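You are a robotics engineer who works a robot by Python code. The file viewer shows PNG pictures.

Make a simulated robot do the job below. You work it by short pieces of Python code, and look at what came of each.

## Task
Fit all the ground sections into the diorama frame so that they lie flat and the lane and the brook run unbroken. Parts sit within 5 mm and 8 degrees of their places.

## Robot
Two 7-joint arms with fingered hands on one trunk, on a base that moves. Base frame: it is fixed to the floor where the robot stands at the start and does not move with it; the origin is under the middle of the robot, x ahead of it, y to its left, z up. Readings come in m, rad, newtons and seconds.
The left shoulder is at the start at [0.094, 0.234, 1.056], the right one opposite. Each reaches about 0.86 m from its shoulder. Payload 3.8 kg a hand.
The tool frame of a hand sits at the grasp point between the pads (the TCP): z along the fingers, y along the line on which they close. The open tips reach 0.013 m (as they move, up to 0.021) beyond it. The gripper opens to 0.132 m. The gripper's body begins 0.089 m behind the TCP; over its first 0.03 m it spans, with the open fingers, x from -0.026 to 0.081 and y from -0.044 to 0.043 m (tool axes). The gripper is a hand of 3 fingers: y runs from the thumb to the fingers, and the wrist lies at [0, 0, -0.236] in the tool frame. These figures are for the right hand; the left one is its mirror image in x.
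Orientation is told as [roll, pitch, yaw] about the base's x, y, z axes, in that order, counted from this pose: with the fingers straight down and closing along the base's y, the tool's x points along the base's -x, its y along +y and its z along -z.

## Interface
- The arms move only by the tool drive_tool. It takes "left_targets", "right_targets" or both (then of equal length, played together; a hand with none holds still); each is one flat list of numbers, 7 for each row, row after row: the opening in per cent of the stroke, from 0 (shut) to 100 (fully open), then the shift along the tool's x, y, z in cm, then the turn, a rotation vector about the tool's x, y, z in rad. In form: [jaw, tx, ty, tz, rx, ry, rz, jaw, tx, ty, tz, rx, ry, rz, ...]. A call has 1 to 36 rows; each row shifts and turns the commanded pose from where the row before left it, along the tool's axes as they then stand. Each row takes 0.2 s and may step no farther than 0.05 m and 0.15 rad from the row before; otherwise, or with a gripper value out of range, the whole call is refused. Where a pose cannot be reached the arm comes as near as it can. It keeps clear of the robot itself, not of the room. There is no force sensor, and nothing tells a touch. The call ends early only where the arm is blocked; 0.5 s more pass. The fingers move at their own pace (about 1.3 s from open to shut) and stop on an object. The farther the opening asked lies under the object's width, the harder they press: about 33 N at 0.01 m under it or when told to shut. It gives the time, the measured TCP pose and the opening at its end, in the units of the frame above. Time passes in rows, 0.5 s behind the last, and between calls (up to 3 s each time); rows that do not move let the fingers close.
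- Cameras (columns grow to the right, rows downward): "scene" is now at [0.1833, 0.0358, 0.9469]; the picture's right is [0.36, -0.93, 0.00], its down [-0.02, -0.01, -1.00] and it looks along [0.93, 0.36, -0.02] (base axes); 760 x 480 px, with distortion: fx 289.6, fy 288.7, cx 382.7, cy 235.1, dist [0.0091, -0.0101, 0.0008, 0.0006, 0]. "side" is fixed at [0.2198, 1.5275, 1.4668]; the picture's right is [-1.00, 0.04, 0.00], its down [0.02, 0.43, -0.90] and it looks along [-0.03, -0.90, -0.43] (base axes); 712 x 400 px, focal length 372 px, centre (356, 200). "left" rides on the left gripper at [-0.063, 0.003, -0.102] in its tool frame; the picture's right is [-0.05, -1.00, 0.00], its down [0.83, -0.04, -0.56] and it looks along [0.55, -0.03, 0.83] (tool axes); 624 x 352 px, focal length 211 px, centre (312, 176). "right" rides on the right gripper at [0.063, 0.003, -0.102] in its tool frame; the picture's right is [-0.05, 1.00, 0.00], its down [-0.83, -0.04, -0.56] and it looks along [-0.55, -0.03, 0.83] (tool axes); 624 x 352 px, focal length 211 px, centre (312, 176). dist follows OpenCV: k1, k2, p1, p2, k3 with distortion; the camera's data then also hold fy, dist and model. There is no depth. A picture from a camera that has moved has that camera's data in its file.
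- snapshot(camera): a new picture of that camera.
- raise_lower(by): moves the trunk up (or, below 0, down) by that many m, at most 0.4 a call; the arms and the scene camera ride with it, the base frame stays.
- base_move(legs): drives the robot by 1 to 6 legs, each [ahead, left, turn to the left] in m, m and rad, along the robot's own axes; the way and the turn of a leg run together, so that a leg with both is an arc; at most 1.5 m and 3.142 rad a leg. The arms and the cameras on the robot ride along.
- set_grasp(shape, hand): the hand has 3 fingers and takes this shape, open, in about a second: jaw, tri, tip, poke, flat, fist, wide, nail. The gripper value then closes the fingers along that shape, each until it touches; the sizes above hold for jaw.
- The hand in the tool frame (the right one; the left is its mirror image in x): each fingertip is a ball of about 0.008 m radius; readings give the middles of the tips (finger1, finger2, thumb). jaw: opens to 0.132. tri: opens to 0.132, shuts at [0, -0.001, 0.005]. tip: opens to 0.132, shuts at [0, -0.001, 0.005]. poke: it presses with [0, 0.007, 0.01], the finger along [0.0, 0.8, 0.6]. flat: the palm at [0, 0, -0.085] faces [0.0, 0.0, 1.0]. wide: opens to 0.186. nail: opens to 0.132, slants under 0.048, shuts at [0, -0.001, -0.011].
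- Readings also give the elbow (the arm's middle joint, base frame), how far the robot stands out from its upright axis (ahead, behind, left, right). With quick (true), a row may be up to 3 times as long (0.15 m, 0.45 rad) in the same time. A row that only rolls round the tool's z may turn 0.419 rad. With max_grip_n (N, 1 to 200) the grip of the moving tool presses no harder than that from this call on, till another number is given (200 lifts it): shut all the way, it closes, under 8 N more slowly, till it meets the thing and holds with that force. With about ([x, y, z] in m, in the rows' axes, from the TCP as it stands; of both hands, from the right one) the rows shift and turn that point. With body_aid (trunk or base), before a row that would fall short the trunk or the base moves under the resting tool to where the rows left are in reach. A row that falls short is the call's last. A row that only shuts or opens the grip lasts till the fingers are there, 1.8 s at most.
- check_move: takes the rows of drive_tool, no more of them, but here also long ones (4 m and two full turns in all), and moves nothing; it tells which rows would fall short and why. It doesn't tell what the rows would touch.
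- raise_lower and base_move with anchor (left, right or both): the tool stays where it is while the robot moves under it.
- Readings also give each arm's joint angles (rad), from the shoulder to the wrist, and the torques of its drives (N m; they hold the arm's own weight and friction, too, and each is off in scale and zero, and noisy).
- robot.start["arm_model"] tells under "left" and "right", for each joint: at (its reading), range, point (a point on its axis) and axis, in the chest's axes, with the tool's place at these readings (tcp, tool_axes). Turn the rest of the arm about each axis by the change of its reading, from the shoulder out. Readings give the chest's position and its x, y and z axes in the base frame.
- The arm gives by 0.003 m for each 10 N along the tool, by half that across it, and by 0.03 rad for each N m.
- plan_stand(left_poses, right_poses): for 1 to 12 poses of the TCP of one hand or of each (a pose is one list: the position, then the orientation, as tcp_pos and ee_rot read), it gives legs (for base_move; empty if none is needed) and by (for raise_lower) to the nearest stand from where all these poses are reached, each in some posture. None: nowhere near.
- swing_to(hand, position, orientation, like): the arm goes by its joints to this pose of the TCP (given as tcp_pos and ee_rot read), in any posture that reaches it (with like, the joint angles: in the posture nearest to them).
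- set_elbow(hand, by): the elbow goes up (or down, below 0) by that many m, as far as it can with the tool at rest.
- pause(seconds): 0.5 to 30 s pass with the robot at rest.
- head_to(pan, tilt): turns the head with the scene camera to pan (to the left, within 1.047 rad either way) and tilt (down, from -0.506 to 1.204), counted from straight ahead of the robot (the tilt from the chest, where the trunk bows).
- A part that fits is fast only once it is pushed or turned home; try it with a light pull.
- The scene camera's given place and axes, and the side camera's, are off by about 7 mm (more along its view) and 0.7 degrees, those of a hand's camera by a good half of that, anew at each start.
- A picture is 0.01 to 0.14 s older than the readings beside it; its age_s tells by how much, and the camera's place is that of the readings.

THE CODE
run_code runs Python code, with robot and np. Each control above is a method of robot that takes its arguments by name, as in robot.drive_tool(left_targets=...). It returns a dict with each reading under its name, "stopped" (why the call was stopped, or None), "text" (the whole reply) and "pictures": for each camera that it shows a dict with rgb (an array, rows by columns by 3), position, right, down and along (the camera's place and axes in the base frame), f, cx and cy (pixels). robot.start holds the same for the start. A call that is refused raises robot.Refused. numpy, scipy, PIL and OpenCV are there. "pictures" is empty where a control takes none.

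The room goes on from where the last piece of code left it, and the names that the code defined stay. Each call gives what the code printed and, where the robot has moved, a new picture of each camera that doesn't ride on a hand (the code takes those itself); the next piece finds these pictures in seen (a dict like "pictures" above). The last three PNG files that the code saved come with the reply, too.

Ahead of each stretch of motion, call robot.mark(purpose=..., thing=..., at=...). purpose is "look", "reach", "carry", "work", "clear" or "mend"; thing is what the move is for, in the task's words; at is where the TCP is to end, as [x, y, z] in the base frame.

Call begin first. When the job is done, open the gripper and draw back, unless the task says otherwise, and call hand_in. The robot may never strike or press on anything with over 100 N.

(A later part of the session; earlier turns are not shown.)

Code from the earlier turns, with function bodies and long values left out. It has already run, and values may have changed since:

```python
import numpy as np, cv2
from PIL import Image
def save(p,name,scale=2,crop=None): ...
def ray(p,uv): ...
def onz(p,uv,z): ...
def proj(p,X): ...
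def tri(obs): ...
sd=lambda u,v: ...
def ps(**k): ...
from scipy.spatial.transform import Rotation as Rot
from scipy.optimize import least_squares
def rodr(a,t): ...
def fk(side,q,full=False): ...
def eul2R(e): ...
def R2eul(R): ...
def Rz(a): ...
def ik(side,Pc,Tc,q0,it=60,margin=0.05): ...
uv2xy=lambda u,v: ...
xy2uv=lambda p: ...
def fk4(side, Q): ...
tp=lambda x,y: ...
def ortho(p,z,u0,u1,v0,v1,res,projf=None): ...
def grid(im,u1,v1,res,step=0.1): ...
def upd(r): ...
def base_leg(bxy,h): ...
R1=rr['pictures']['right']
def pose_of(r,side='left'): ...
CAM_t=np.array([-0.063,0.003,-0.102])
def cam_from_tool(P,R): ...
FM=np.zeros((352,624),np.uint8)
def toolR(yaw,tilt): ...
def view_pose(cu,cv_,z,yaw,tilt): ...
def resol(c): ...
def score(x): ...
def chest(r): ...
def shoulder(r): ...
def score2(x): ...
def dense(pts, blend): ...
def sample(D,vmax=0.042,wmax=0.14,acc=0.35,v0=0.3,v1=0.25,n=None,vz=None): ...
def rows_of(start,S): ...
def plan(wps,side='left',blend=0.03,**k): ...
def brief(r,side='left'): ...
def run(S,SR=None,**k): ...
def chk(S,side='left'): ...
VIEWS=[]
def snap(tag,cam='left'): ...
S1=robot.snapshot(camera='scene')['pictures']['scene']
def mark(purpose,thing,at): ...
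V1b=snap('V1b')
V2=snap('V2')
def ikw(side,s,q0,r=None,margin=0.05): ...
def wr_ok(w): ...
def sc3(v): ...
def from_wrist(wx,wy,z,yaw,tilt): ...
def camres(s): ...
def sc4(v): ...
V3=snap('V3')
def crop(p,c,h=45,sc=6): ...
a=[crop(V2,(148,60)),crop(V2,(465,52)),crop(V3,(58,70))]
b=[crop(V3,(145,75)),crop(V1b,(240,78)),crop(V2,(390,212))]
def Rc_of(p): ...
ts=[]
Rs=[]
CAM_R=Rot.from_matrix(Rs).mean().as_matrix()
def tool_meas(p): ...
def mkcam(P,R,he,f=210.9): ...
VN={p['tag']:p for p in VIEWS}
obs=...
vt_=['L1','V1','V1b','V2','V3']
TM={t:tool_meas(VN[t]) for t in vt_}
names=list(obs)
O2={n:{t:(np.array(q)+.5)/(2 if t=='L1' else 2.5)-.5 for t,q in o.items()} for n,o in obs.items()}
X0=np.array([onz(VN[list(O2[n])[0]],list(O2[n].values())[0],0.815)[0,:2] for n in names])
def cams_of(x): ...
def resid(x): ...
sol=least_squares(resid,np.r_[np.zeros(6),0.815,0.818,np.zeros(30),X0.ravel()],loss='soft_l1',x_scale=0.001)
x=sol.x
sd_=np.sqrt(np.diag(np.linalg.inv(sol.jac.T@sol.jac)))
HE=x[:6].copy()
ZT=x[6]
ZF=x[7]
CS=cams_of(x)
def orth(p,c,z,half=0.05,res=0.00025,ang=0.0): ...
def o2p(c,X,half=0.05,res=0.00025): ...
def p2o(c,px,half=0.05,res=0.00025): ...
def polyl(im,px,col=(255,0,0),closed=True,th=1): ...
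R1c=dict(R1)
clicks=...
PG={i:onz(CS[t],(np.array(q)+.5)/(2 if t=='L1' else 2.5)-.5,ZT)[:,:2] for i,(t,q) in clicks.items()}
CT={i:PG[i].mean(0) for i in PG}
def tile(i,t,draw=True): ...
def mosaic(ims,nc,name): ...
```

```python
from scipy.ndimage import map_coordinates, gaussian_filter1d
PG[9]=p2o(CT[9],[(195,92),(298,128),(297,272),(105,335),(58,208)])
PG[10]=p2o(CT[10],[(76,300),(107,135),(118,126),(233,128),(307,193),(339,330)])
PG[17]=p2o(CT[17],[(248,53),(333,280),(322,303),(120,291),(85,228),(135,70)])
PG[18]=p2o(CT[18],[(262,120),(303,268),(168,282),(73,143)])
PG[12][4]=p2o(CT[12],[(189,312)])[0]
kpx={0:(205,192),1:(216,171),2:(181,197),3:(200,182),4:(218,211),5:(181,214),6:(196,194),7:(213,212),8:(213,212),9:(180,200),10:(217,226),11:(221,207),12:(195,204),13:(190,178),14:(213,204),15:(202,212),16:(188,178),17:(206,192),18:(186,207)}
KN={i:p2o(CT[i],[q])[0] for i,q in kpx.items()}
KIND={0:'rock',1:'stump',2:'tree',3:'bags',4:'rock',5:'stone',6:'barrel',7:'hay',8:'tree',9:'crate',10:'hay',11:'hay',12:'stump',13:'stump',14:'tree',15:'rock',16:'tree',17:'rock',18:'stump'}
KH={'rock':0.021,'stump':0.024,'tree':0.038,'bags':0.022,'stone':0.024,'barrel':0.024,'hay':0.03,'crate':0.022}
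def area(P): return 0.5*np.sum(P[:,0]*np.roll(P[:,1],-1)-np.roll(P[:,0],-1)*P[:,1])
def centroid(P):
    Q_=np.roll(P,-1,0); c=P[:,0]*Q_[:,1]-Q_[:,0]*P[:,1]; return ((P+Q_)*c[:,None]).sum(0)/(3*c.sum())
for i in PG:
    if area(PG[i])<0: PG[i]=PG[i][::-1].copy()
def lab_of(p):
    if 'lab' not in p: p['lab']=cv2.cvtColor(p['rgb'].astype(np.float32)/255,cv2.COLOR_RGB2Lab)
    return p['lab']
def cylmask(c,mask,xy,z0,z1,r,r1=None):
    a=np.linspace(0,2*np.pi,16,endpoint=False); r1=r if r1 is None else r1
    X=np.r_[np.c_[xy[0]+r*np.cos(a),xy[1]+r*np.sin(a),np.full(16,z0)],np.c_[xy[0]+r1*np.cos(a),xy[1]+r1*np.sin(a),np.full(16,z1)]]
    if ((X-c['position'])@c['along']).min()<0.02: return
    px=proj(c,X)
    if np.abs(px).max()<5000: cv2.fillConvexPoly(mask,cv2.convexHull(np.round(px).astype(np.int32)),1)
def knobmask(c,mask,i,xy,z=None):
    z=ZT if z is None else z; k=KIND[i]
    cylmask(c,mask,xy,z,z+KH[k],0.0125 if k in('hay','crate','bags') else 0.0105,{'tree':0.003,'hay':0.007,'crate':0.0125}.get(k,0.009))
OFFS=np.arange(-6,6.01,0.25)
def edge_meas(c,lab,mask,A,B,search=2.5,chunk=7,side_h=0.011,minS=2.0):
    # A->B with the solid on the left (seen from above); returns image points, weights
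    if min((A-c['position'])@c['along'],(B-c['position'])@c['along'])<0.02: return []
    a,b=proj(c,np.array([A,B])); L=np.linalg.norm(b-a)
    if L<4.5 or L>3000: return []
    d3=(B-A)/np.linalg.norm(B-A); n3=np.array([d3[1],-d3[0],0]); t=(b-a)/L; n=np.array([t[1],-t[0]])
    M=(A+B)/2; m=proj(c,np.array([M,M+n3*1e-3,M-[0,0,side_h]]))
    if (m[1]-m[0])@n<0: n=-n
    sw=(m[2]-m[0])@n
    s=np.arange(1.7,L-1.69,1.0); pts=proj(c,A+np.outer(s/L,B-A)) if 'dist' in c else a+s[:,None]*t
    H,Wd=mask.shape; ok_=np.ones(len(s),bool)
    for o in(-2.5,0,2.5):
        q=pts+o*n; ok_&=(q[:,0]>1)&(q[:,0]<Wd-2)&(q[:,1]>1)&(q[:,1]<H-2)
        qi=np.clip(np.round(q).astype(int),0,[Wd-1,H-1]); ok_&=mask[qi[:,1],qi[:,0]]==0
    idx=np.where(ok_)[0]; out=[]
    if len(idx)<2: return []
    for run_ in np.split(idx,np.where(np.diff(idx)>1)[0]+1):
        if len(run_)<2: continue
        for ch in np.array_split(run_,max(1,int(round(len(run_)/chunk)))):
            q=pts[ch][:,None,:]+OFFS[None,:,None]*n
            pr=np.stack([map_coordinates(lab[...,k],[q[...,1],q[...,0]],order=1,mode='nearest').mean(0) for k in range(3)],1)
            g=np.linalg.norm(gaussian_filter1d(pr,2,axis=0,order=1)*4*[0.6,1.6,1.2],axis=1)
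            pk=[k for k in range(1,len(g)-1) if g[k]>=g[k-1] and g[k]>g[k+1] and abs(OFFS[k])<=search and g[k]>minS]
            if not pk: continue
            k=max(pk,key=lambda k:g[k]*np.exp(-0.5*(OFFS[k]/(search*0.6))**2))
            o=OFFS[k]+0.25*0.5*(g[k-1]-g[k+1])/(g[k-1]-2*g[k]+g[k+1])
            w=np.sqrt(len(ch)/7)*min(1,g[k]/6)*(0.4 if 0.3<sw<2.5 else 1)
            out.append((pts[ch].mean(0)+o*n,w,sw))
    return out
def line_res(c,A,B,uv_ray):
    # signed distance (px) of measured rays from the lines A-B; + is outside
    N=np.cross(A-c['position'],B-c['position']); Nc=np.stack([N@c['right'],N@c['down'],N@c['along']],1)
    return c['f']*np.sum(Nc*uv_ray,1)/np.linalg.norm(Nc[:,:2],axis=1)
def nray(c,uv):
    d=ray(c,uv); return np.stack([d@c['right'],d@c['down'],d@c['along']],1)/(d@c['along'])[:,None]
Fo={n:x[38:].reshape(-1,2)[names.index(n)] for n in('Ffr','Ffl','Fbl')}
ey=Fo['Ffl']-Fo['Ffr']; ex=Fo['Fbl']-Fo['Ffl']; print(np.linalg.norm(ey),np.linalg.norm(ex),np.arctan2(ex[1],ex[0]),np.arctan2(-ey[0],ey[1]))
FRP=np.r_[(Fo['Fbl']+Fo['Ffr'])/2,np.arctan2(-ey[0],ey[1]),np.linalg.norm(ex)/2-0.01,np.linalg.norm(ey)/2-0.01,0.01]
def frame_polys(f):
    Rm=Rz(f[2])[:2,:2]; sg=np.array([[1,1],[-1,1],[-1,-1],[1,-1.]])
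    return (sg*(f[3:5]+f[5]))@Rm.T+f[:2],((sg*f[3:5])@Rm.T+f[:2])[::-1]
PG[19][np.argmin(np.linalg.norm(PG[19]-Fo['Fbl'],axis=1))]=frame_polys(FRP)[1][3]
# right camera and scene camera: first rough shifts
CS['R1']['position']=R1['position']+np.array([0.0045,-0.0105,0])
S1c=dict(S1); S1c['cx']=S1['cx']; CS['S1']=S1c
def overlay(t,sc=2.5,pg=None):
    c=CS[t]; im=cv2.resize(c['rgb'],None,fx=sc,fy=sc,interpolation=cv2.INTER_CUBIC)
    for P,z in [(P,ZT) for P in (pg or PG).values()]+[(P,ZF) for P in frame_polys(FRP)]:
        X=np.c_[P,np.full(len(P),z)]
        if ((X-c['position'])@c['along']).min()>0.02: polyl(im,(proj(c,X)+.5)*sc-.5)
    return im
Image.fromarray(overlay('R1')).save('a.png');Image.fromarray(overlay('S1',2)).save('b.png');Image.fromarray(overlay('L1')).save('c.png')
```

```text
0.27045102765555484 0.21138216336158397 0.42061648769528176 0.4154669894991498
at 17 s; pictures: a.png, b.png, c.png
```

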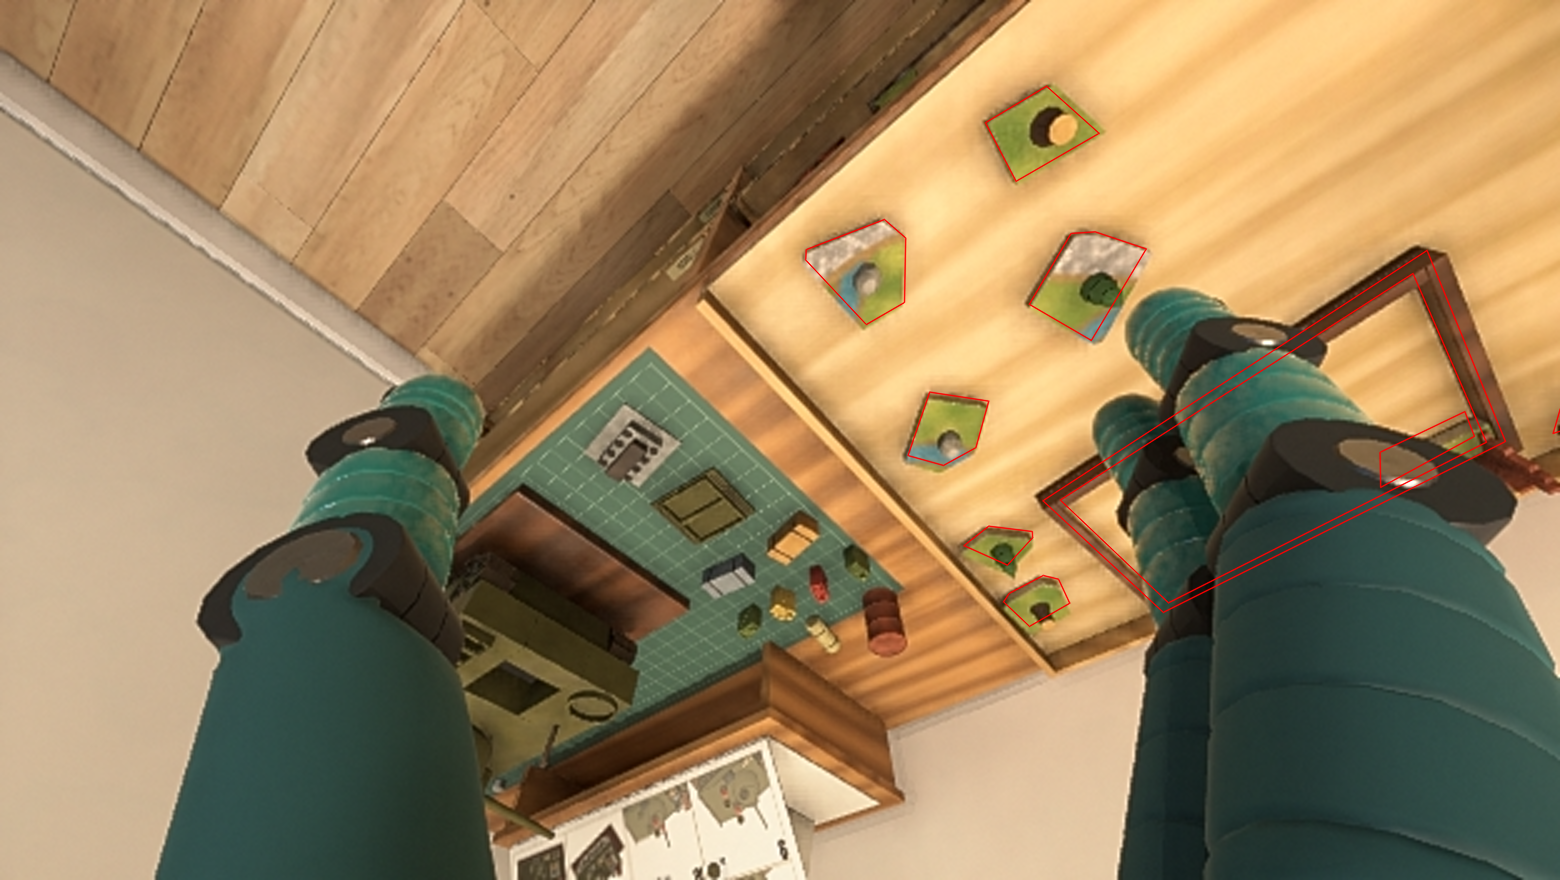

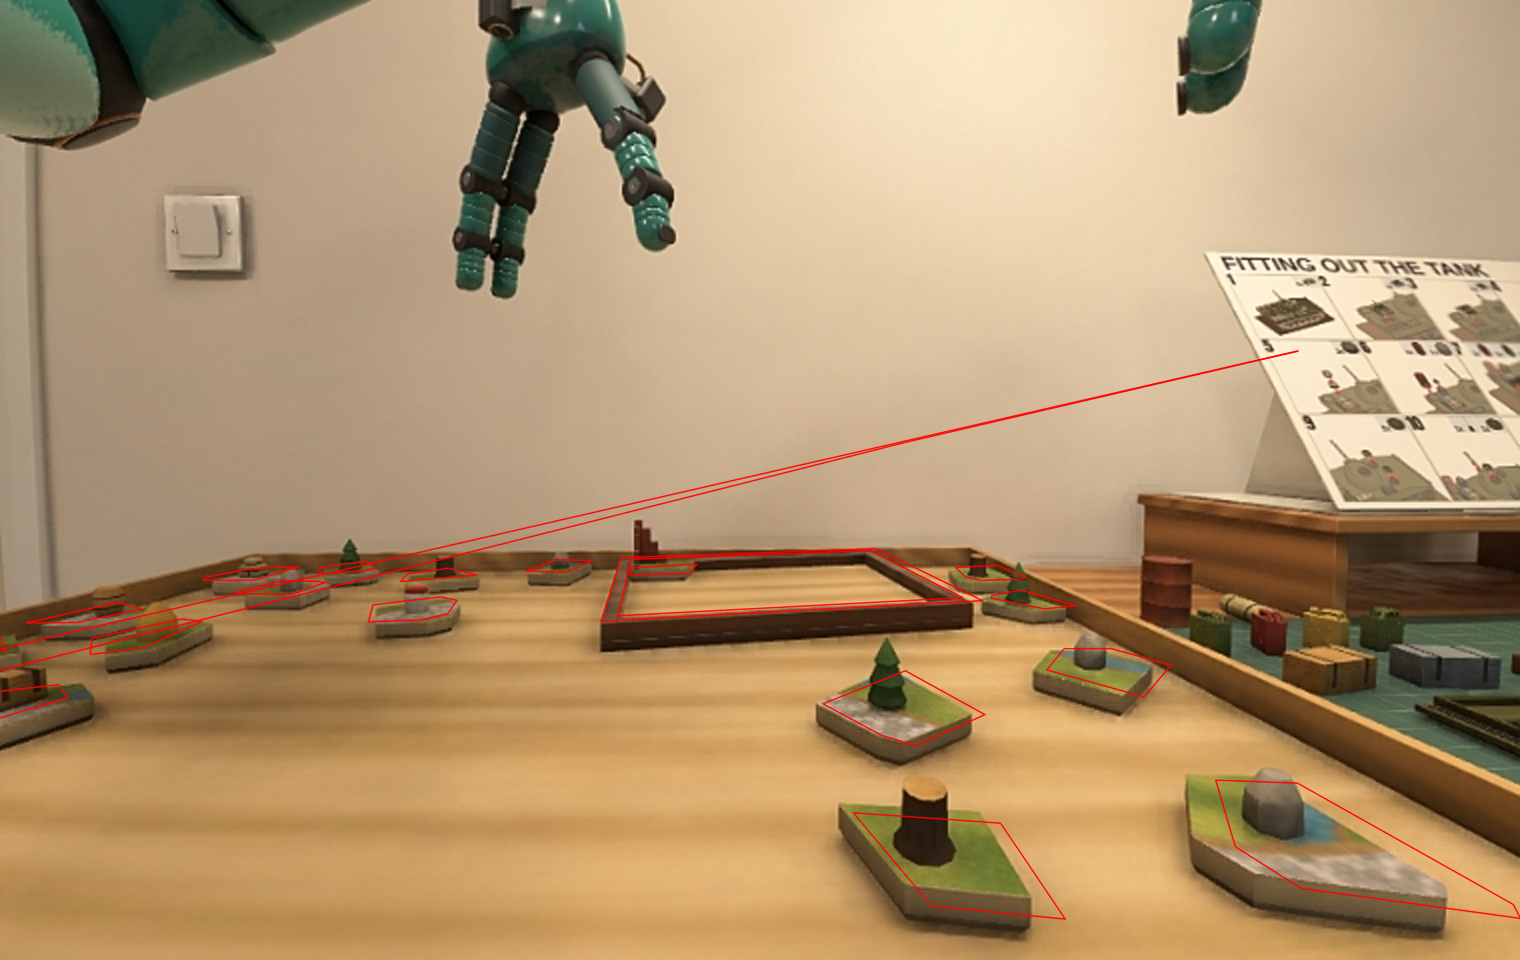

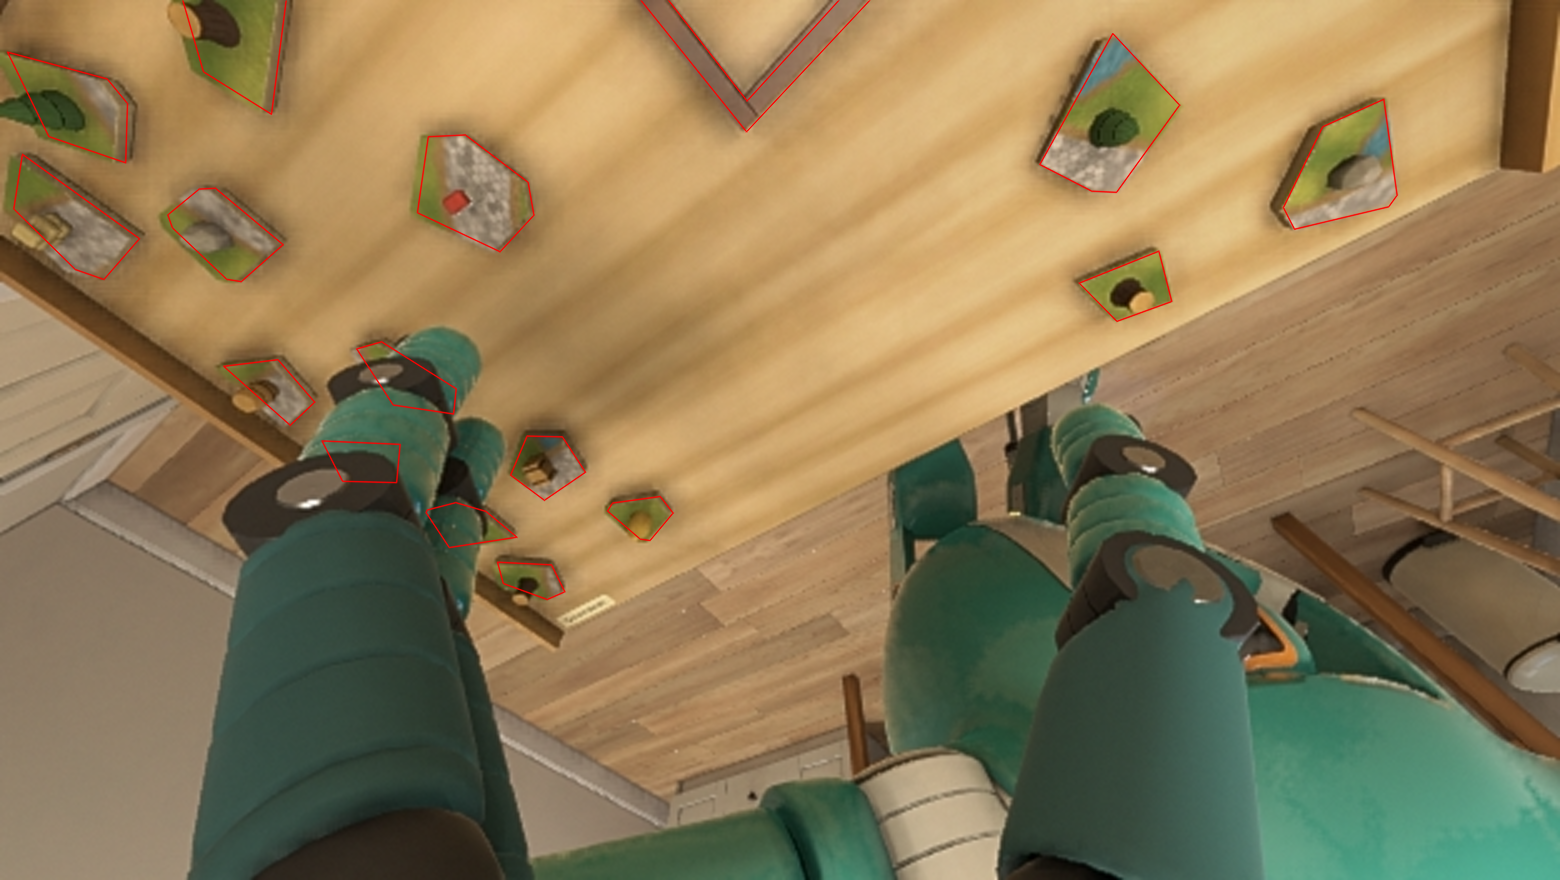

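```python
def movecam(c,d):
    Rm=Rot.from_rotvec(d[3:6]).as_matrix(); o={k:v for k,v in c.items()}
    o['position']=c['position']+d[:3]
    for k in('right','down','along'): o[k]=Rm@c[k]
    return o
def allpts(): return np.r_[np.concatenate([np.c_[P,np.full(len(P),ZT)] for P in PG.values()]),np.c_[frame_polys(FRP)[0],np.full(4,ZF)]]
def pnp(c,X,uv):
    s=least_squares(lambda d:np.r_[(proj(movecam(c,d),X)-uv).ravel(),d[:3]/0.01,d[3:]/0.015],np.zeros(6),x_scale=0.001,loss='soft_l1'); print('pnp',(s.x*1000).round(1),np.abs(s.fun[:-6]).max()); return movecam(c,s.x)
uv=(np.array([(1050,84),(1103,131),(1018,184),(984,124),(887,220),(906,238),(905,306),(865,330),(1037,499),(1446,255)])+.5)/2.5-.5
AP=allpts(); pp=proj(CS['R1'],AP); X=AP[[np.argmin(np.linalg.norm(pp-q,axis=1)) for q in uv]]
CS['R1']=pnp(R1c|{'position':R1['position']},X,uv)
uv=(np.array([(839,803),(981,813),(1031,896),(905,885),(1186,774),(1193,837),(1255,873),(816,703),(902,744),(972,713),(1034,671),(1122,694),(1153,666),(601,623),(973,602),(870,551),(376,617)])+.5)/2-.5
ref=(np.array([(853,812),(1000,823),(1065,918),(932,906),(1216,780),(1235,846),(1302,888),(824,704),(916,745),(985,714),(1047,670),(1145,697),(1170,665),(602,621),(981,600),(875,548),(369,621)])+.5)/2-.5
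pp=proj(S1c,AP); X=AP[[np.argmin(np.linalg.norm(pp-q,axis=1)) for q in ref]]
CS['S1']=pnp(S1c,X,uv)
FMR=np.zeros((352,624),np.uint8); cv2.fillPoly(FMR,[np.array([(895,704),(915,510),(870,330),(895,310),(895,240),(950,225),(1070,260),(1100,335),(1220,380),(1248,480),(1248,704)])//2],1)
def viewmask(t,c):
    m=(FM.copy() if t[0] in'LV' else FMR.copy() if t=='R1' else np.zeros(c['rgb'].shape[:2],np.uint8))
    for i in KN: knobmask(c,m,i,KN[i])
    Rm=Rz(FRP[2])[:2,:2]; cn=FRP[:2]+Rm@FRP[3:5]
    for d,hh in(((0,0),.05),((0,.012),.045),((0,.022),.035),((0,.032),.025),((.01,0),.04),((.02,0),.025),((.03,0),.015)): cylmask(c,m,cn-Rm@(np.array(d)+0.006),ZT,ZT+hh,0.007)
    return m
VT=['L1','V1','V1b','V2','V3','R1','S1']; BASEC={'R1':CS['R1'],'S1':CS['S1']}
ids=sorted(PG); 
def pack():
    global VOFF
    VOFF=np.r_[0,np.cumsum([len(PG[i]) for i in ids])]
    return np.r_[HE,ZT,ZF,0,0,FRP,VD.ravel(),np.concatenate([PG[i] for i in ids]).ravel()]
VD=np.zeros((len(VT),6)); VD[:5]=x[8:38].reshape(-1,6)
def unpack(x):
    cs={}
    for k,t in enumerate(VT):
        d=x[16+6*k:22+6*k]
        if t in BASEC: cs[t]=movecam(BASEC[t],d)
        else:
            cs[t]=mkcam(TM[t][0]+d[:3],Rot.from_rotvec(d[3:]).as_matrix()@TM[t][1],x[:6],210.9*(1+x[8])); cs[t]['rgb']=VN[t]['rgb']
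    V=x[16+6*len(VT):].reshape(-1,2); fo,fi=frame_polys(x[10:16])
    return cs,np.r_[np.c_[V,np.full(len(V),x[6])],np.c_[np.r_[fo,fi],np.full(8,x[7])]]
def edges():
    E_=[]
    for k,i in enumerate(ids):
        n=len(PG[i])
        for j in range(n): E_.append((i,j,VOFF[k]+j,VOFF[k]+(j+1)%n))
    for b_,nm in((VOFF[-1],'fo'),(VOFF[-1]+4,'fi')):
        for j in range(4): E_.append((nm,j,b_+j,b_+(j+1)%4))
    return E_
LABS={t:lab_of(dict(rgb=CS[t]['rgb'])) for t in VT}
def measure(x,search):
    cs,V=unpack(x); M={}
    for t in VT:
        c=cs[t]; m=viewmask(t,c); rows=[]
        for i,j,a,b in edges():
            if t=='S1' and i not in(15,16,17,18,'fo'): continue
            if t=='R1' and i not in(14,15,16,17,18,'fo','fi'): continue
            if i==19 and np.abs((np.abs((Rz(-FRP[2])[:2,:2]@((V[a,:2]+V[b,:2])/2-FRP[:2])))-FRP[3:5])).min()<0.004: continue
            for uv,w,sw in edge_meas(c,LABS[t],m,V[a],V[b],search,chunk=7 if isinstance(i,int) else 14,side_h=0.011 if isinstance(i,int) else 0.018): rows.append((a,b,*uv,w*(0.5 if t in('S1','R1') else 1),sw))
        M[t]=np.array(rows)
    return M
def ba(x,M,freef=False):
    x0=x.copy(); NR={t:nray(unpack(x)[0][t]|({} if t in BASEC else {'f':210.9}),M[t][:,2:4]) for t in VT}; nv=16+6*len(VT)
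    def res(x):
        cs,V=unpack(x); out=[]
        for t in VT:
            m=M[t]; nr=NR[t]
            if t not in BASEC:
                nr=nr.copy(); nr[:,:2]/=(1+x[8]); nr[:,:2]*=(1-x[9]*np.sum(nr[:,:2]**2,1))[:,None]
            out.append(line_res(cs[t],V[m[:,0].astype(int)],V[m[:,1].astype(int)],nr)*m[:,4]/0.25)
        d=x[16:nv].reshape(-1,6); sg=np.array([[1e-2]*6 if t in BASEC else [8e-4]*3+[1.5e-3]*3 for t in VT])
        return np.r_[np.concatenate(out),x[:3]/0.004,x[3:6]/0.007,x[8:10]/(0.02 if freef else 1e-6),(d/sg).ravel(),(x[nv:]-x0[nv:])/0.002]
    nm=sum(len(M[t]) for t in VT)
    for it in range(3):
        r0=res(x); J=np.stack([(res(x+1e-6*np.eye(len(x))[k])-r0)/1e-6 for k in range(len(x))],1); dx=np.zeros(len(x))
        for _ in range(6):
            r=r0+J@dx; w=np.ones(len(r)); w[:nm]=1/(1+(r[:nm]/1.5)**2); Hh=J.T@(J*w[:,None]); dx=-np.linalg.solve(Hh,J.T@(w*r0))
        x=x+dx
    r=res(x); sd_=np.sqrt(np.diag(np.linalg.inv(Hh)))
    print('n',nm,'med',np.median(np.abs(r[:nm])).round(3),'he',(x[:6]*1000).round(1),'sd',(sd_[:10]*1000).round(1),'z',x[6:8].round(4),'f,k',x[8:10].round(4),'fr',x[10:16].round(4))
    return x,r
xb=pack()
for s_ in(4,3,2,1.5):
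    M=measure(xb,s_); xb,r_=ba(xb,M,True)
print((xb[16:16+6*len(VT)].reshape(-1,6)*1000).round(1))
```

```text
pnp [  1.5   0.1  -4.6 -28.   -9.5  -2.5] 2.6218999682359936
pnp [-11.4  -5.9   3.3  -3.1  -4.2   2.7] 1.9210202808000076
n 1218 med 0.291 he [-0.6 -0.8  1.2  1.5 -3.  -2.7] sd [1.  0.4 1.6 0.8 0.7 0.9 1.5 1.5 3.5 0.3] z [0.8212 0.8294] f,k [ 0.0012 -0.0006] fr [0.9051 0.1373 0.4179 0.0956 0.1256 0.0106]
n 1244 med 0.276 he [-0.4 -0.8  1.7  1.4 -2.8 -2.6] sd [0.9 0.4 1.6 0.8 0.7 0.9 1.5 1.5 3.2 0.3] z [0.8209 0.8291] f,k [-0.0002 -0.0004] fr [0.9052 0.1371 0.4176 0.0957 0.1257 0.0106]
n 1228 med 0.267 he [-0.5 -0.8  1.7  1.5 -2.8 -2.6] sd [0.9 0.4 1.6 0.8 0.7 0.9 1.5 1.5 3.2 0.3] z [0.8209 0.8291] f,k [-0.0004 -0.0004] fr [0.9053 0.1371 0.4176 0.0957 0.1258 0.0106]
n 1215 med 0.253 he [-0.8 -0.9  1.4  1.5 -2.9 -2.5] sd [0.9 0.4 1.6 0.8 0.7 0.9 1.5 1.5 3.2 0.3] z [0.8212 0.8293] f,k [ 0.0002 -0.0003] fr [0.9054 0.137  0.4176 0.0957 0.1258 0.0106]
[[-0.3  0.2 -0.5 -0.6  2.7  1.6]
 [-0.8  0.2  0.7 -0.  -5.7 -1.5]
 [-0.3 -0.2  0.6 -0.8  0.  -0.4]
 [ 0.7 -0.2 -0.3  0.1  1.8 -0. ]
 [-0.7  0.4 -0.5 -0.8 -0.4  1.5]
 [ 4.7 -4.9 -6.4 19.8  5.   2.6]
 [ 0.4  0.9  2.7  3.3  2.7 -5.6]]
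at 17 s; pictures: none, as the robot has not moved
```

```python
M=measure(xb,1.5); xb,r_=ba(xb,M,False)
def adopt(x):
    global HE,ZT,ZF,FRP,VD
    HE=x[:6].copy();ZT=x[6];ZF=x[7];FRP=x[10:16].copy();VD=x[16:16+6*len(VT)].reshape(-1,6).copy()
    cs,V=unpack(x)
    for t in VT: CS[t]=cs[t]
    for k,i in enumerate(ids): PG[i]=V[VOFF[k]:VOFF[k+1],:2].copy()
adopt(xb)
def tile(i,t,draw=True):
    im=orth(CS[t],CT[i],ZT).copy()
    if draw:
        polyl(im,o2p(CT[i],PG[i]))
        for k,q in enumerate(o2p(CT[i],PG[i])): cv2.putText(im,str(k),tuple(np.round(q+[4,-4]).astype(int)),0,0.5,(255,0,255),1)
    cv2.putText(im,'%d %s'%(i,t),(5,20),0,0.7,(0,0,255),2); return im
mosaic([tile(i,clicks[i][0]) for i in range(12)],4,'m1.png')
mosaic([tile(i,clicks[i][0]) for i in range(12,20)]+[tile(17,'R1'),tile(18,'R1'),tile(17,'S1'),tile(12,'L1')],4,'m2.png')
def sides(P): return np.linalg.norm(np.roll(P,-1,0)-P,axis=1)
def angles(P):
    a=np.roll(P,-1,0)-P;b=np.roll(P,1,0)-P; return np.degrees(np.arctan2(a[:,0]*b[:,1]-a[:,1]*b[:,0],(a*b).sum(1)))%360
for i in ids: print(i,KIND.get(i),'L',(sides(PG[i])*1000).round(1),'A',angles(PG[i]).round(0),'area',round(area(PG[i])*1e6), ((KN[i]-centroid(PG[i]))*1000).round(1) if i in KN else '')
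print(sum(area(PG[i]) for i in ids),4*FRP[3]*FRP[4],sum(sides(PG[i]).sum() for i in ids))
```

```text
n 1214 med 0.247 he [-0.9 -1.   1.3  1.3 -3.1 -2.5] sd [0.8 0.4 1.4 0.8 0.7 0.9 1.5 1.5 0.  0. ] z [0.8213 0.8294] f,k [ 0. -0.] fr [0.9055 0.1369 0.4177 0.0958 0.1258 0.0106]
0 rock L [43.3 54.9 41.2 57. ] A [87. 91. 92. 90.] area 2361 [ 1.7 -2.3]
1 stump L [32.9 61.1 52.5 35.2] A [110.  89.  58. 102.] area 1912 [ 6.6 -2.1]
2 tree L [35.5 35.1 12.5 47.7 39.9] A [101. 109. 129. 117.  85.] area 1897 [-0.5  0.7]
3 bags L [36.9 18.1 46.2 58.9 41.1] A [120. 127. 125.  85.  83.] area 2620 [1.6 4.1]
4 rock L [36.   9.6 45.8 40.5  8.1 32.9  7.6] A [136. 120. 144.  84. 122. 158. 135.] area 2182 [-0.3 -0.7]
5 stone L [49.8 35.5 17.2 36.8 23.1 46.8] A [ 88. 114. 135. 125. 139. 119.] area 3015 [-3.2 -0.3]
6 barrel L [36.4 42.3 55.6 36.5] A [108. 100.  73.  79.] area 1755 [ 0.1 -0.5]
7 hay L [23.6 53.5 21.1 46.5 42.2] A [103. 110. 122.  94. 111.] area 2184 [-2.7 -4.3]
8 tree L [41.3 61.8 40.4 44.3] A [117.  67.  88.  88.] area 2065 [-4.1 -3.2]
9 crate L [32.9 53.5 38.4 30.7 45. ] A [111.  94. 107. 103. 124.] area 2662 [2.  3.6]
10 hay L [34.5 25.  28.6  5.6 41.3 66.3] A [ 70. 149. 137. 130. 150.  85.] area 2519 [ 0.5 -3.8]
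11 hay L [39.7 21.2 42.6  9.5 40.3  9.2] A [123. 116. 105. 130. 117. 128.] area 1729 [-3.6 -3.5]
12 stump L [22.2 36.7 51.1 30.2 42. ] A [125. 111. 100.  90. 114.] area 2173 [-4.   0.9]
13 stump L [42.1 17.6 35.3 11.2 54.7 45.4] A [108. 137. 117. 163. 110.  85.] area 2832 [-2.2  2.1]
14 tree L [ 7.2 40.3 31.2 53.9 39.9] A [132. 124. 120.  79.  84.] area 1831 [-2.7  2.6]
15 rock L [41.8 44.8 58.7 30.4 30. ] A [129.  98.  90.  98. 125.] area 2787 [1.1 0.5]
16 tree L [38.9 12.8 46.9 61.1 63.7] A [ 95. 159. 115.  97.  73.] area 3136 [-2.3  4.1]
17 rock L [43.4 18.2 48.2  6.6 59.7 28.2] A [120. 124. 127. 127. 122. 100.] area 2724 [-0.9 -1.1]
18 stump L [41.  35.1 38.7 49. ] A [ 64. 119.  81.  96.] area 1572 [-3.4  3.2]
19 None L [31.9 55.7 43.7 65.3] A [94. 96. 97. 73.] area 2244 
0.04620003951598331 0.04819270961386805 3.803998889176601
at 17 s; pictures: m1.png, m2.png
```

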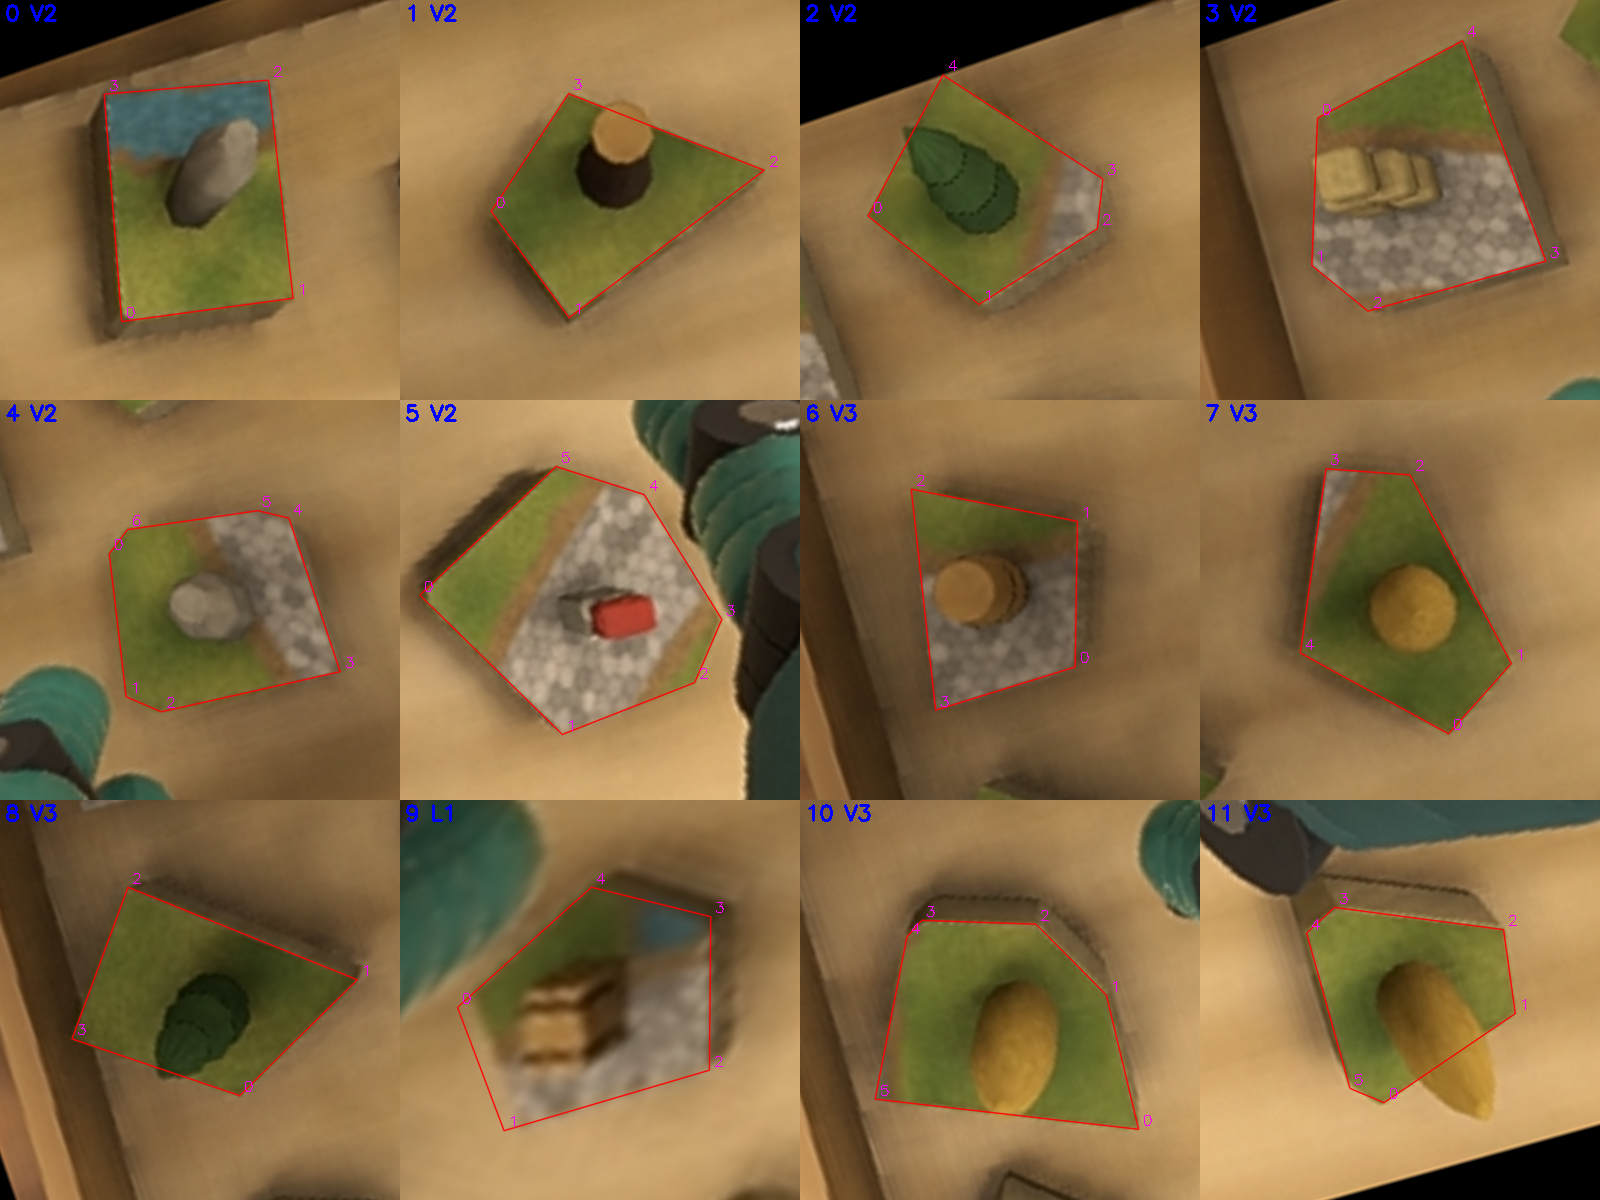

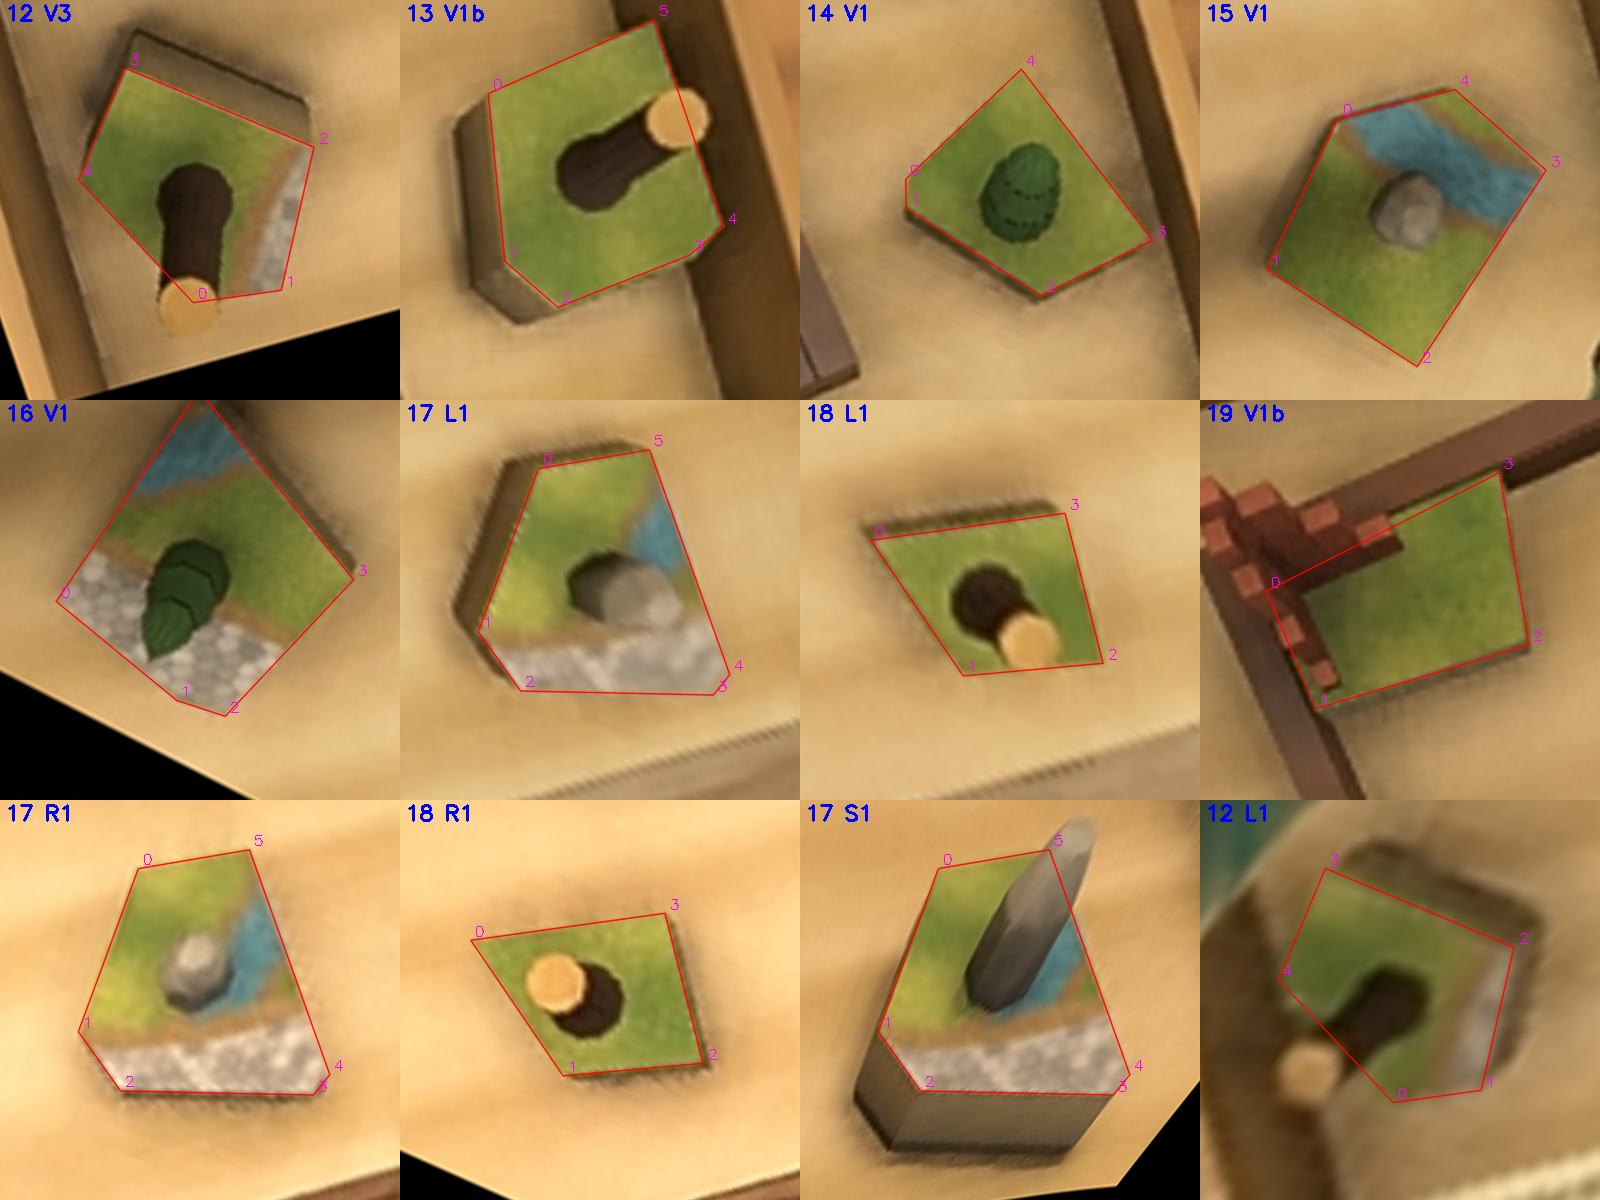

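```python
def R2(a): return np.array([[np.cos(a),-np.sin(a)],[np.sin(a),np.cos(a)]])
def w2f(P): return (np.array(P)-FRP[:2])@R2(FRP[2])
def f2w(P): return np.array(P)@R2(FRP[2]).T+FRP[:2]
q=w2f(PG[19]); print(q*1000); q[0]=FRP[3:5]-0.0008; PG[19]=f2w(q)
def normals(P):
    d=np.roll(P,-1,0)-P; d/=np.linalg.norm(d,axis=1,keepdims=True); return np.c_[d[:,1],-d[:,0]]
def offset(P,o):
    n=normals(P); m=np.roll(n,1,0); return P+o*(n+m)/(1+(n*m).sum(1))[:,None]
def sep(A,B,nA=None,nB=None):
    nA=normals(A) if nA is None else nA; nB=normals(B) if nB is None else nB
    return max(((B@nA.T).min(0)-(A*nA).sum(1)).max(),((A@nB.T).min(0)-(B*nB).sum(1)).max())
LOC={i:(offset(PG[i],0.0005)-centroid(PG[i]))*1000 for i in range(19)}
a_,b_=FRP[3]*1000,FRP[4]*1000
rect=lambda x0,x1,y0,y1:np.array([[x0,y0],[x1,y0],[x1,y1],[x0,y1]],float)
WALLS=[rect(a_,a_+50,-b_-50,b_+50),rect(-a_-50,-a_,-b_-50,b_+50),rect(-a_-50,a_+50,b_,b_+50),rect(-a_-50,a_+50,-b_-50,-b_)]
def seglist(obs):
    A=np.concatenate(obs);B=np.concatenate([np.roll(o,-1,0) for o in obs]); own=np.concatenate([[k]*len(o) for k,o in enumerate(obs)])
    L=np.linalg.norm(B-A,axis=1); D=(B-A)/L[:,None]; return A,B,D,L,np.c_[D[:,1],-D[:,0]],own
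def inside_any(p,sg,tol=0.3):
    A,B,D,L,N,own=sg; d=((p-A)*N).sum(1); mx=np.full(own.max()+1,-1e9); np.maximum.at(mx,own,d); return (mx<tol).any()
def wedges(sg):
    A,B,D,L,N,own=sg; out=[]
    cr=np.outer(D[:,0],D[:,1])-np.outer(D[:,1],D[:,0])
    dA=A[None]-A[:,None]
    with np.errstate(all='ignore'):
        s=(dA[...,0]*D[None,:,1]-dA[...,1]*D[None,:,0])/cr; t=(dA[...,0]*D[:,None,1]-dA[...,1]*D[:,None,0])/cr
    # free side is on the right: edge f runs into the apex, g runs out, turning right
    ok=(cr<-0.35)&(s>5)&(s<L[:,None]+4)&(t>-4)&(t<L[None]-5)&(own[:,None]!=own[None])
    for f,g in zip(*np.where(ok)):
        p=A[f]+s[f,g]*D[f]; bis=D[g]-D[f]; bis/=np.linalg.norm(bis)
        if inside_any(p+4*bis,sg) or inside_any(p-4.5*D[f]+2*N[f],sg) or inside_any(p+4.5*D[g]+2*N[g],sg): continue
        out.append((p,f,g,np.degrees(np.arccos(-D[f]@D[g])),s[f,g],L[g]-t[f,g]))
    return out
def contacts(P,sg,dmax=2.2,amax=0.09):
    A,B,D,L,N,own=sg; n=normals(P); Q_=np.roll(P,-1,0); out=[]
    for j in range(len(P)):
        lj=np.linalg.norm(Q_[j]-P[j])
        for f in np.where(N@n[j]<-np.cos(max(amax,2.5/lj)))[0]:
            s0,s1=(Q_[j]-A[f])@D[f],(P[j]-A[f])@D[f]; lo_,hi_=max(s0,0),min(s1,L[f])
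            if hi_-lo_<3: continue
            pa=Q_[j]+(P[j]-Q_[j])*(lo_-s0)/(s1-s0); pb=Q_[j]+(P[j]-Q_[j])*(hi_-s0)/(s1-s0)
            da,db=(pa-A[f])@N[f],(pb-A[f])@N[f]
            if max(abs(da),abs(db))<dmax: out.append((j,f,pa,pb,da,db,hi_-lo_,abs(s0)+abs(s1-L[f])))
    return out
def settle(i,pose,sg):
    A,B,D,L,N,own=sg
    for it in range(2):
        P=LOC[i]@R2(pose[2]).T+pose[:2]; cs=contacts(P,sg,3.0 if it==0 else 2.2); J=[np.diag([.15,.15,3.])];r=[np.zeros(3)]
        for j,f,pa,pb,da,db,l,mis in cs:
            for p,d in((pa,da),(pb,db)):
                w=np.sqrt(l/40); v=p-pose[:2]; J.append(w*np.array([[N[f][0],N[f][1],v[0]*N[f][1]-v[1]*N[f][0]]])); r.append([w*d])
        pose=pose-np.linalg.lstsq(np.concatenate(J),np.concatenate(r),rcond=None)[0]
    P=LOC[i]@R2(pose[2]).T+pose[:2]; return pose,P,contacts(P,sg)
ANG={i:angles(LOC[i]) for i in LOC}
import time; t0=time.time()
beam=[(0.,{},WALLS+[w2f(offset(PG[19],0.0005))*1000])]
for depth in range(19):
    nb={}
    for cost,pl,obs in beam:
        sg=seglist(obs); ws=wedges(sg)
        if not ws: continue
        if min(w[3] for w in ws)<48: continue
        p,f,g,wa,lf,lg=min(ws,key=lambda w:w[3]+0.35*np.linalg.norm(w[0]-[a_,b_])-min(w[4],w[5],30))
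        A,B,D,L,N,own=sg
        for i in LOC:
            if i in pl: continue
            n=len(LOC[i])
            for j in range(n):
                da=wa-ANG[i][j]
                if not(abs(da)<9 or da>52): continue
                e1=LOC[i][(j+1)%n]-LOC[i][j]; e0=LOC[i][j-1]-LOC[i][j]
                if abs(da)<9 and min(np.linalg.norm(e0),lg)>min(np.linalg.norm(e1),lf): th=np.arctan2(D[g][1],D[g][0])-np.arctan2(e0[1],e0[0])
                else: th=np.arctan2(-D[f][1],-D[f][0])-np.arctan2(e1[1],e1[0])
                pose=np.r_[p-R2(th)@LOC[i][j],th]; P=LOC[i]@R2(th).T+pose[:2]
                near=[o for k,o in enumerate(obs) if k<4 or np.linalg.norm(o.mean(0)-pose[:2])<95]
                if min(sep(P,o) for o in near)<-4: continue
                pose,P,cs=settle(i,pose,sg); pen=-min(sep(P,o) for o in near)
                if pen>1.8: continue
                c=cost+max(pen,0)*2+(3 if da>52 else 0)
                for j_,f_,pa,pb,d1,d2,l,mis in cs:
                    c+=(d1*d1+d2*d2)*l/40
                    if own[f_]>=4: c+=min(mis,8)*0.7-3*min(l/25,1)
                    else: c-=1
                key=tuple(sorted([(k,int(round(v[0]/8)),int(round(v[1]/8)),int(round(v[2]%(2*np.pi)/0.5))) for k,v in (pl|{i:pose}).items()]))
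                if key not in nb or nb[key][0]>c: nb[key]=(c,pl|{i:pose},obs+[P])
    if not nb: print('dead end at',depth); break
    beam=sorted(nb.values(),key=lambda s:s[0])[:40]
    print(depth,len(nb),[round(s[0],1) for s in beam[:4]],list(beam[0][1]),round(time.time()-t0))
def piece_tex(i,pose,canvas,res=0.25):
    H,Wd=canvas.shape[:2]; xs=(H/2-np.arange(H)-.5)*res; ys=(Wd/2-np.arange(Wd)-.5)*res
    P=(PG[i]-centroid(PG[i]))*1000@R2(pose[2]).T+pose[:2]; px=np.c_[Wd/2-P[:,1]/res-.5,H/2-P[:,0]/res-.5]
    m=np.zeros((H,Wd),np.uint8); cv2.fillPoly(m,[np.round(px*16).astype(np.int32)],1,8,4); rr,cc=np.where(m)
    X=((np.c_[xs[rr],ys[cc]]-pose[:2])@R2(pose[2]))/1000+centroid(PG[i]); c=CS[{17:'R1'}.get(i,clicks[i][0])]; uv=proj(c,np.c_[X,np.full(len(X),ZT)])
    for k in range(3): canvas[rr,cc,k]=np.clip(map_coordinates(c['rgb'][...,k].astype(float),[uv[:,1],uv[:,0]],order=1),0,255)
    cv2.putText(canvas,str(i),tuple((px.mean(0)+[-12,10]).astype(int)),0,1.0,(255,255,255),2)
def draw_sol(pl,name):
    cv_=np.zeros((840,1080,3),np.uint8); cv2.rectangle(cv_,(int(540-b_*4),int(420-a_*4)),(int(540+b_*4),int(420+a_*4)),(255,0,0),1)
    for i,pose in (pl|{19:np.r_[w2f(centroid(PG[19]))*1000,-FRP[2]]}).items(): piece_tex(i,pose,cv_)
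    Image.fromarray(cv_).save(name)
draw_sol(beam[0][1],'sol.png')
```

```text
[[ 94.9634237  125.61720543]
 [ 63.11461025 126.34969085]
 [ 56.11450262  71.1394451 ]
 [ 98.44601311  60.37681609]]
0 11 [np.float64(-2.0), np.float64(-0.7), np.float64(-0.0), np.float64(0.3)] [14] 0
1 51 [np.float64(-0.7), np.float64(-0.6), np.float64(1.2), np.float64(1.8)] [6, 8] 1
2 150 [np.float64(-1.7), np.float64(-1.7), np.float64(-1.7), np.float64(-1.7)] [6, 8, 15] 2
3 136 [np.float64(-4.2), np.float64(-2.7), np.float64(-2.7), np.float64(-2.6)] [6, 8, 16, 0] 4
4 244 [np.float64(-5.2), np.float64(-5.2), np.float64(-5.2), np.float64(-4.4)] [6, 8, 16, 0, 2] 6
5 215 [np.float64(-6.2), np.float64(-6.2), np.float64(-6.2), np.float64(-6.2)] [6, 8, 16, 0, 15, 2] 8
6 167 [np.float64(-7.2), np.float64(-7.2), np.float64(-7.2), np.float64(-7.2)] [6, 8, 16, 0, 15, 2, 3] 10
7 205 [np.float64(-10.5), np.float64(-10.1), np.float64(-9.0), np.float64(-9.0)] [6, 8, 16, 0, 15, 3, 10, 1] 12
8 318 [np.float64(-11.2), np.float64(-10.0), np.float64(-10.0), np.float64(-9.9)] [6, 8, 16, 18, 0, 14, 3, 15, 1] 15
9 140 [np.float64(-12.9), np.float64(-12.2), np.float64(-11.4), np.float64(-10.8)] [6, 8, 16, 0, 15, 3, 10, 1, 14, 7] 17
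10 38 [np.float64(-12.9), np.float64(-12.3), np.float64(-9.6), np.float64(-9.1)] [6, 8, 16, 0, 15, 3, 10, 1, 14, 7, 12] 18
11 14 [np.float64(-10.3), np.float64(-8.9), np.float64(-7.6), np.float64(-5.1)] [6, 8, 16, 0, 15, 3, 10, 1, 14, 7, 12, 18] 18
dead end at 12
at 17 s; pictures: sol.png
```

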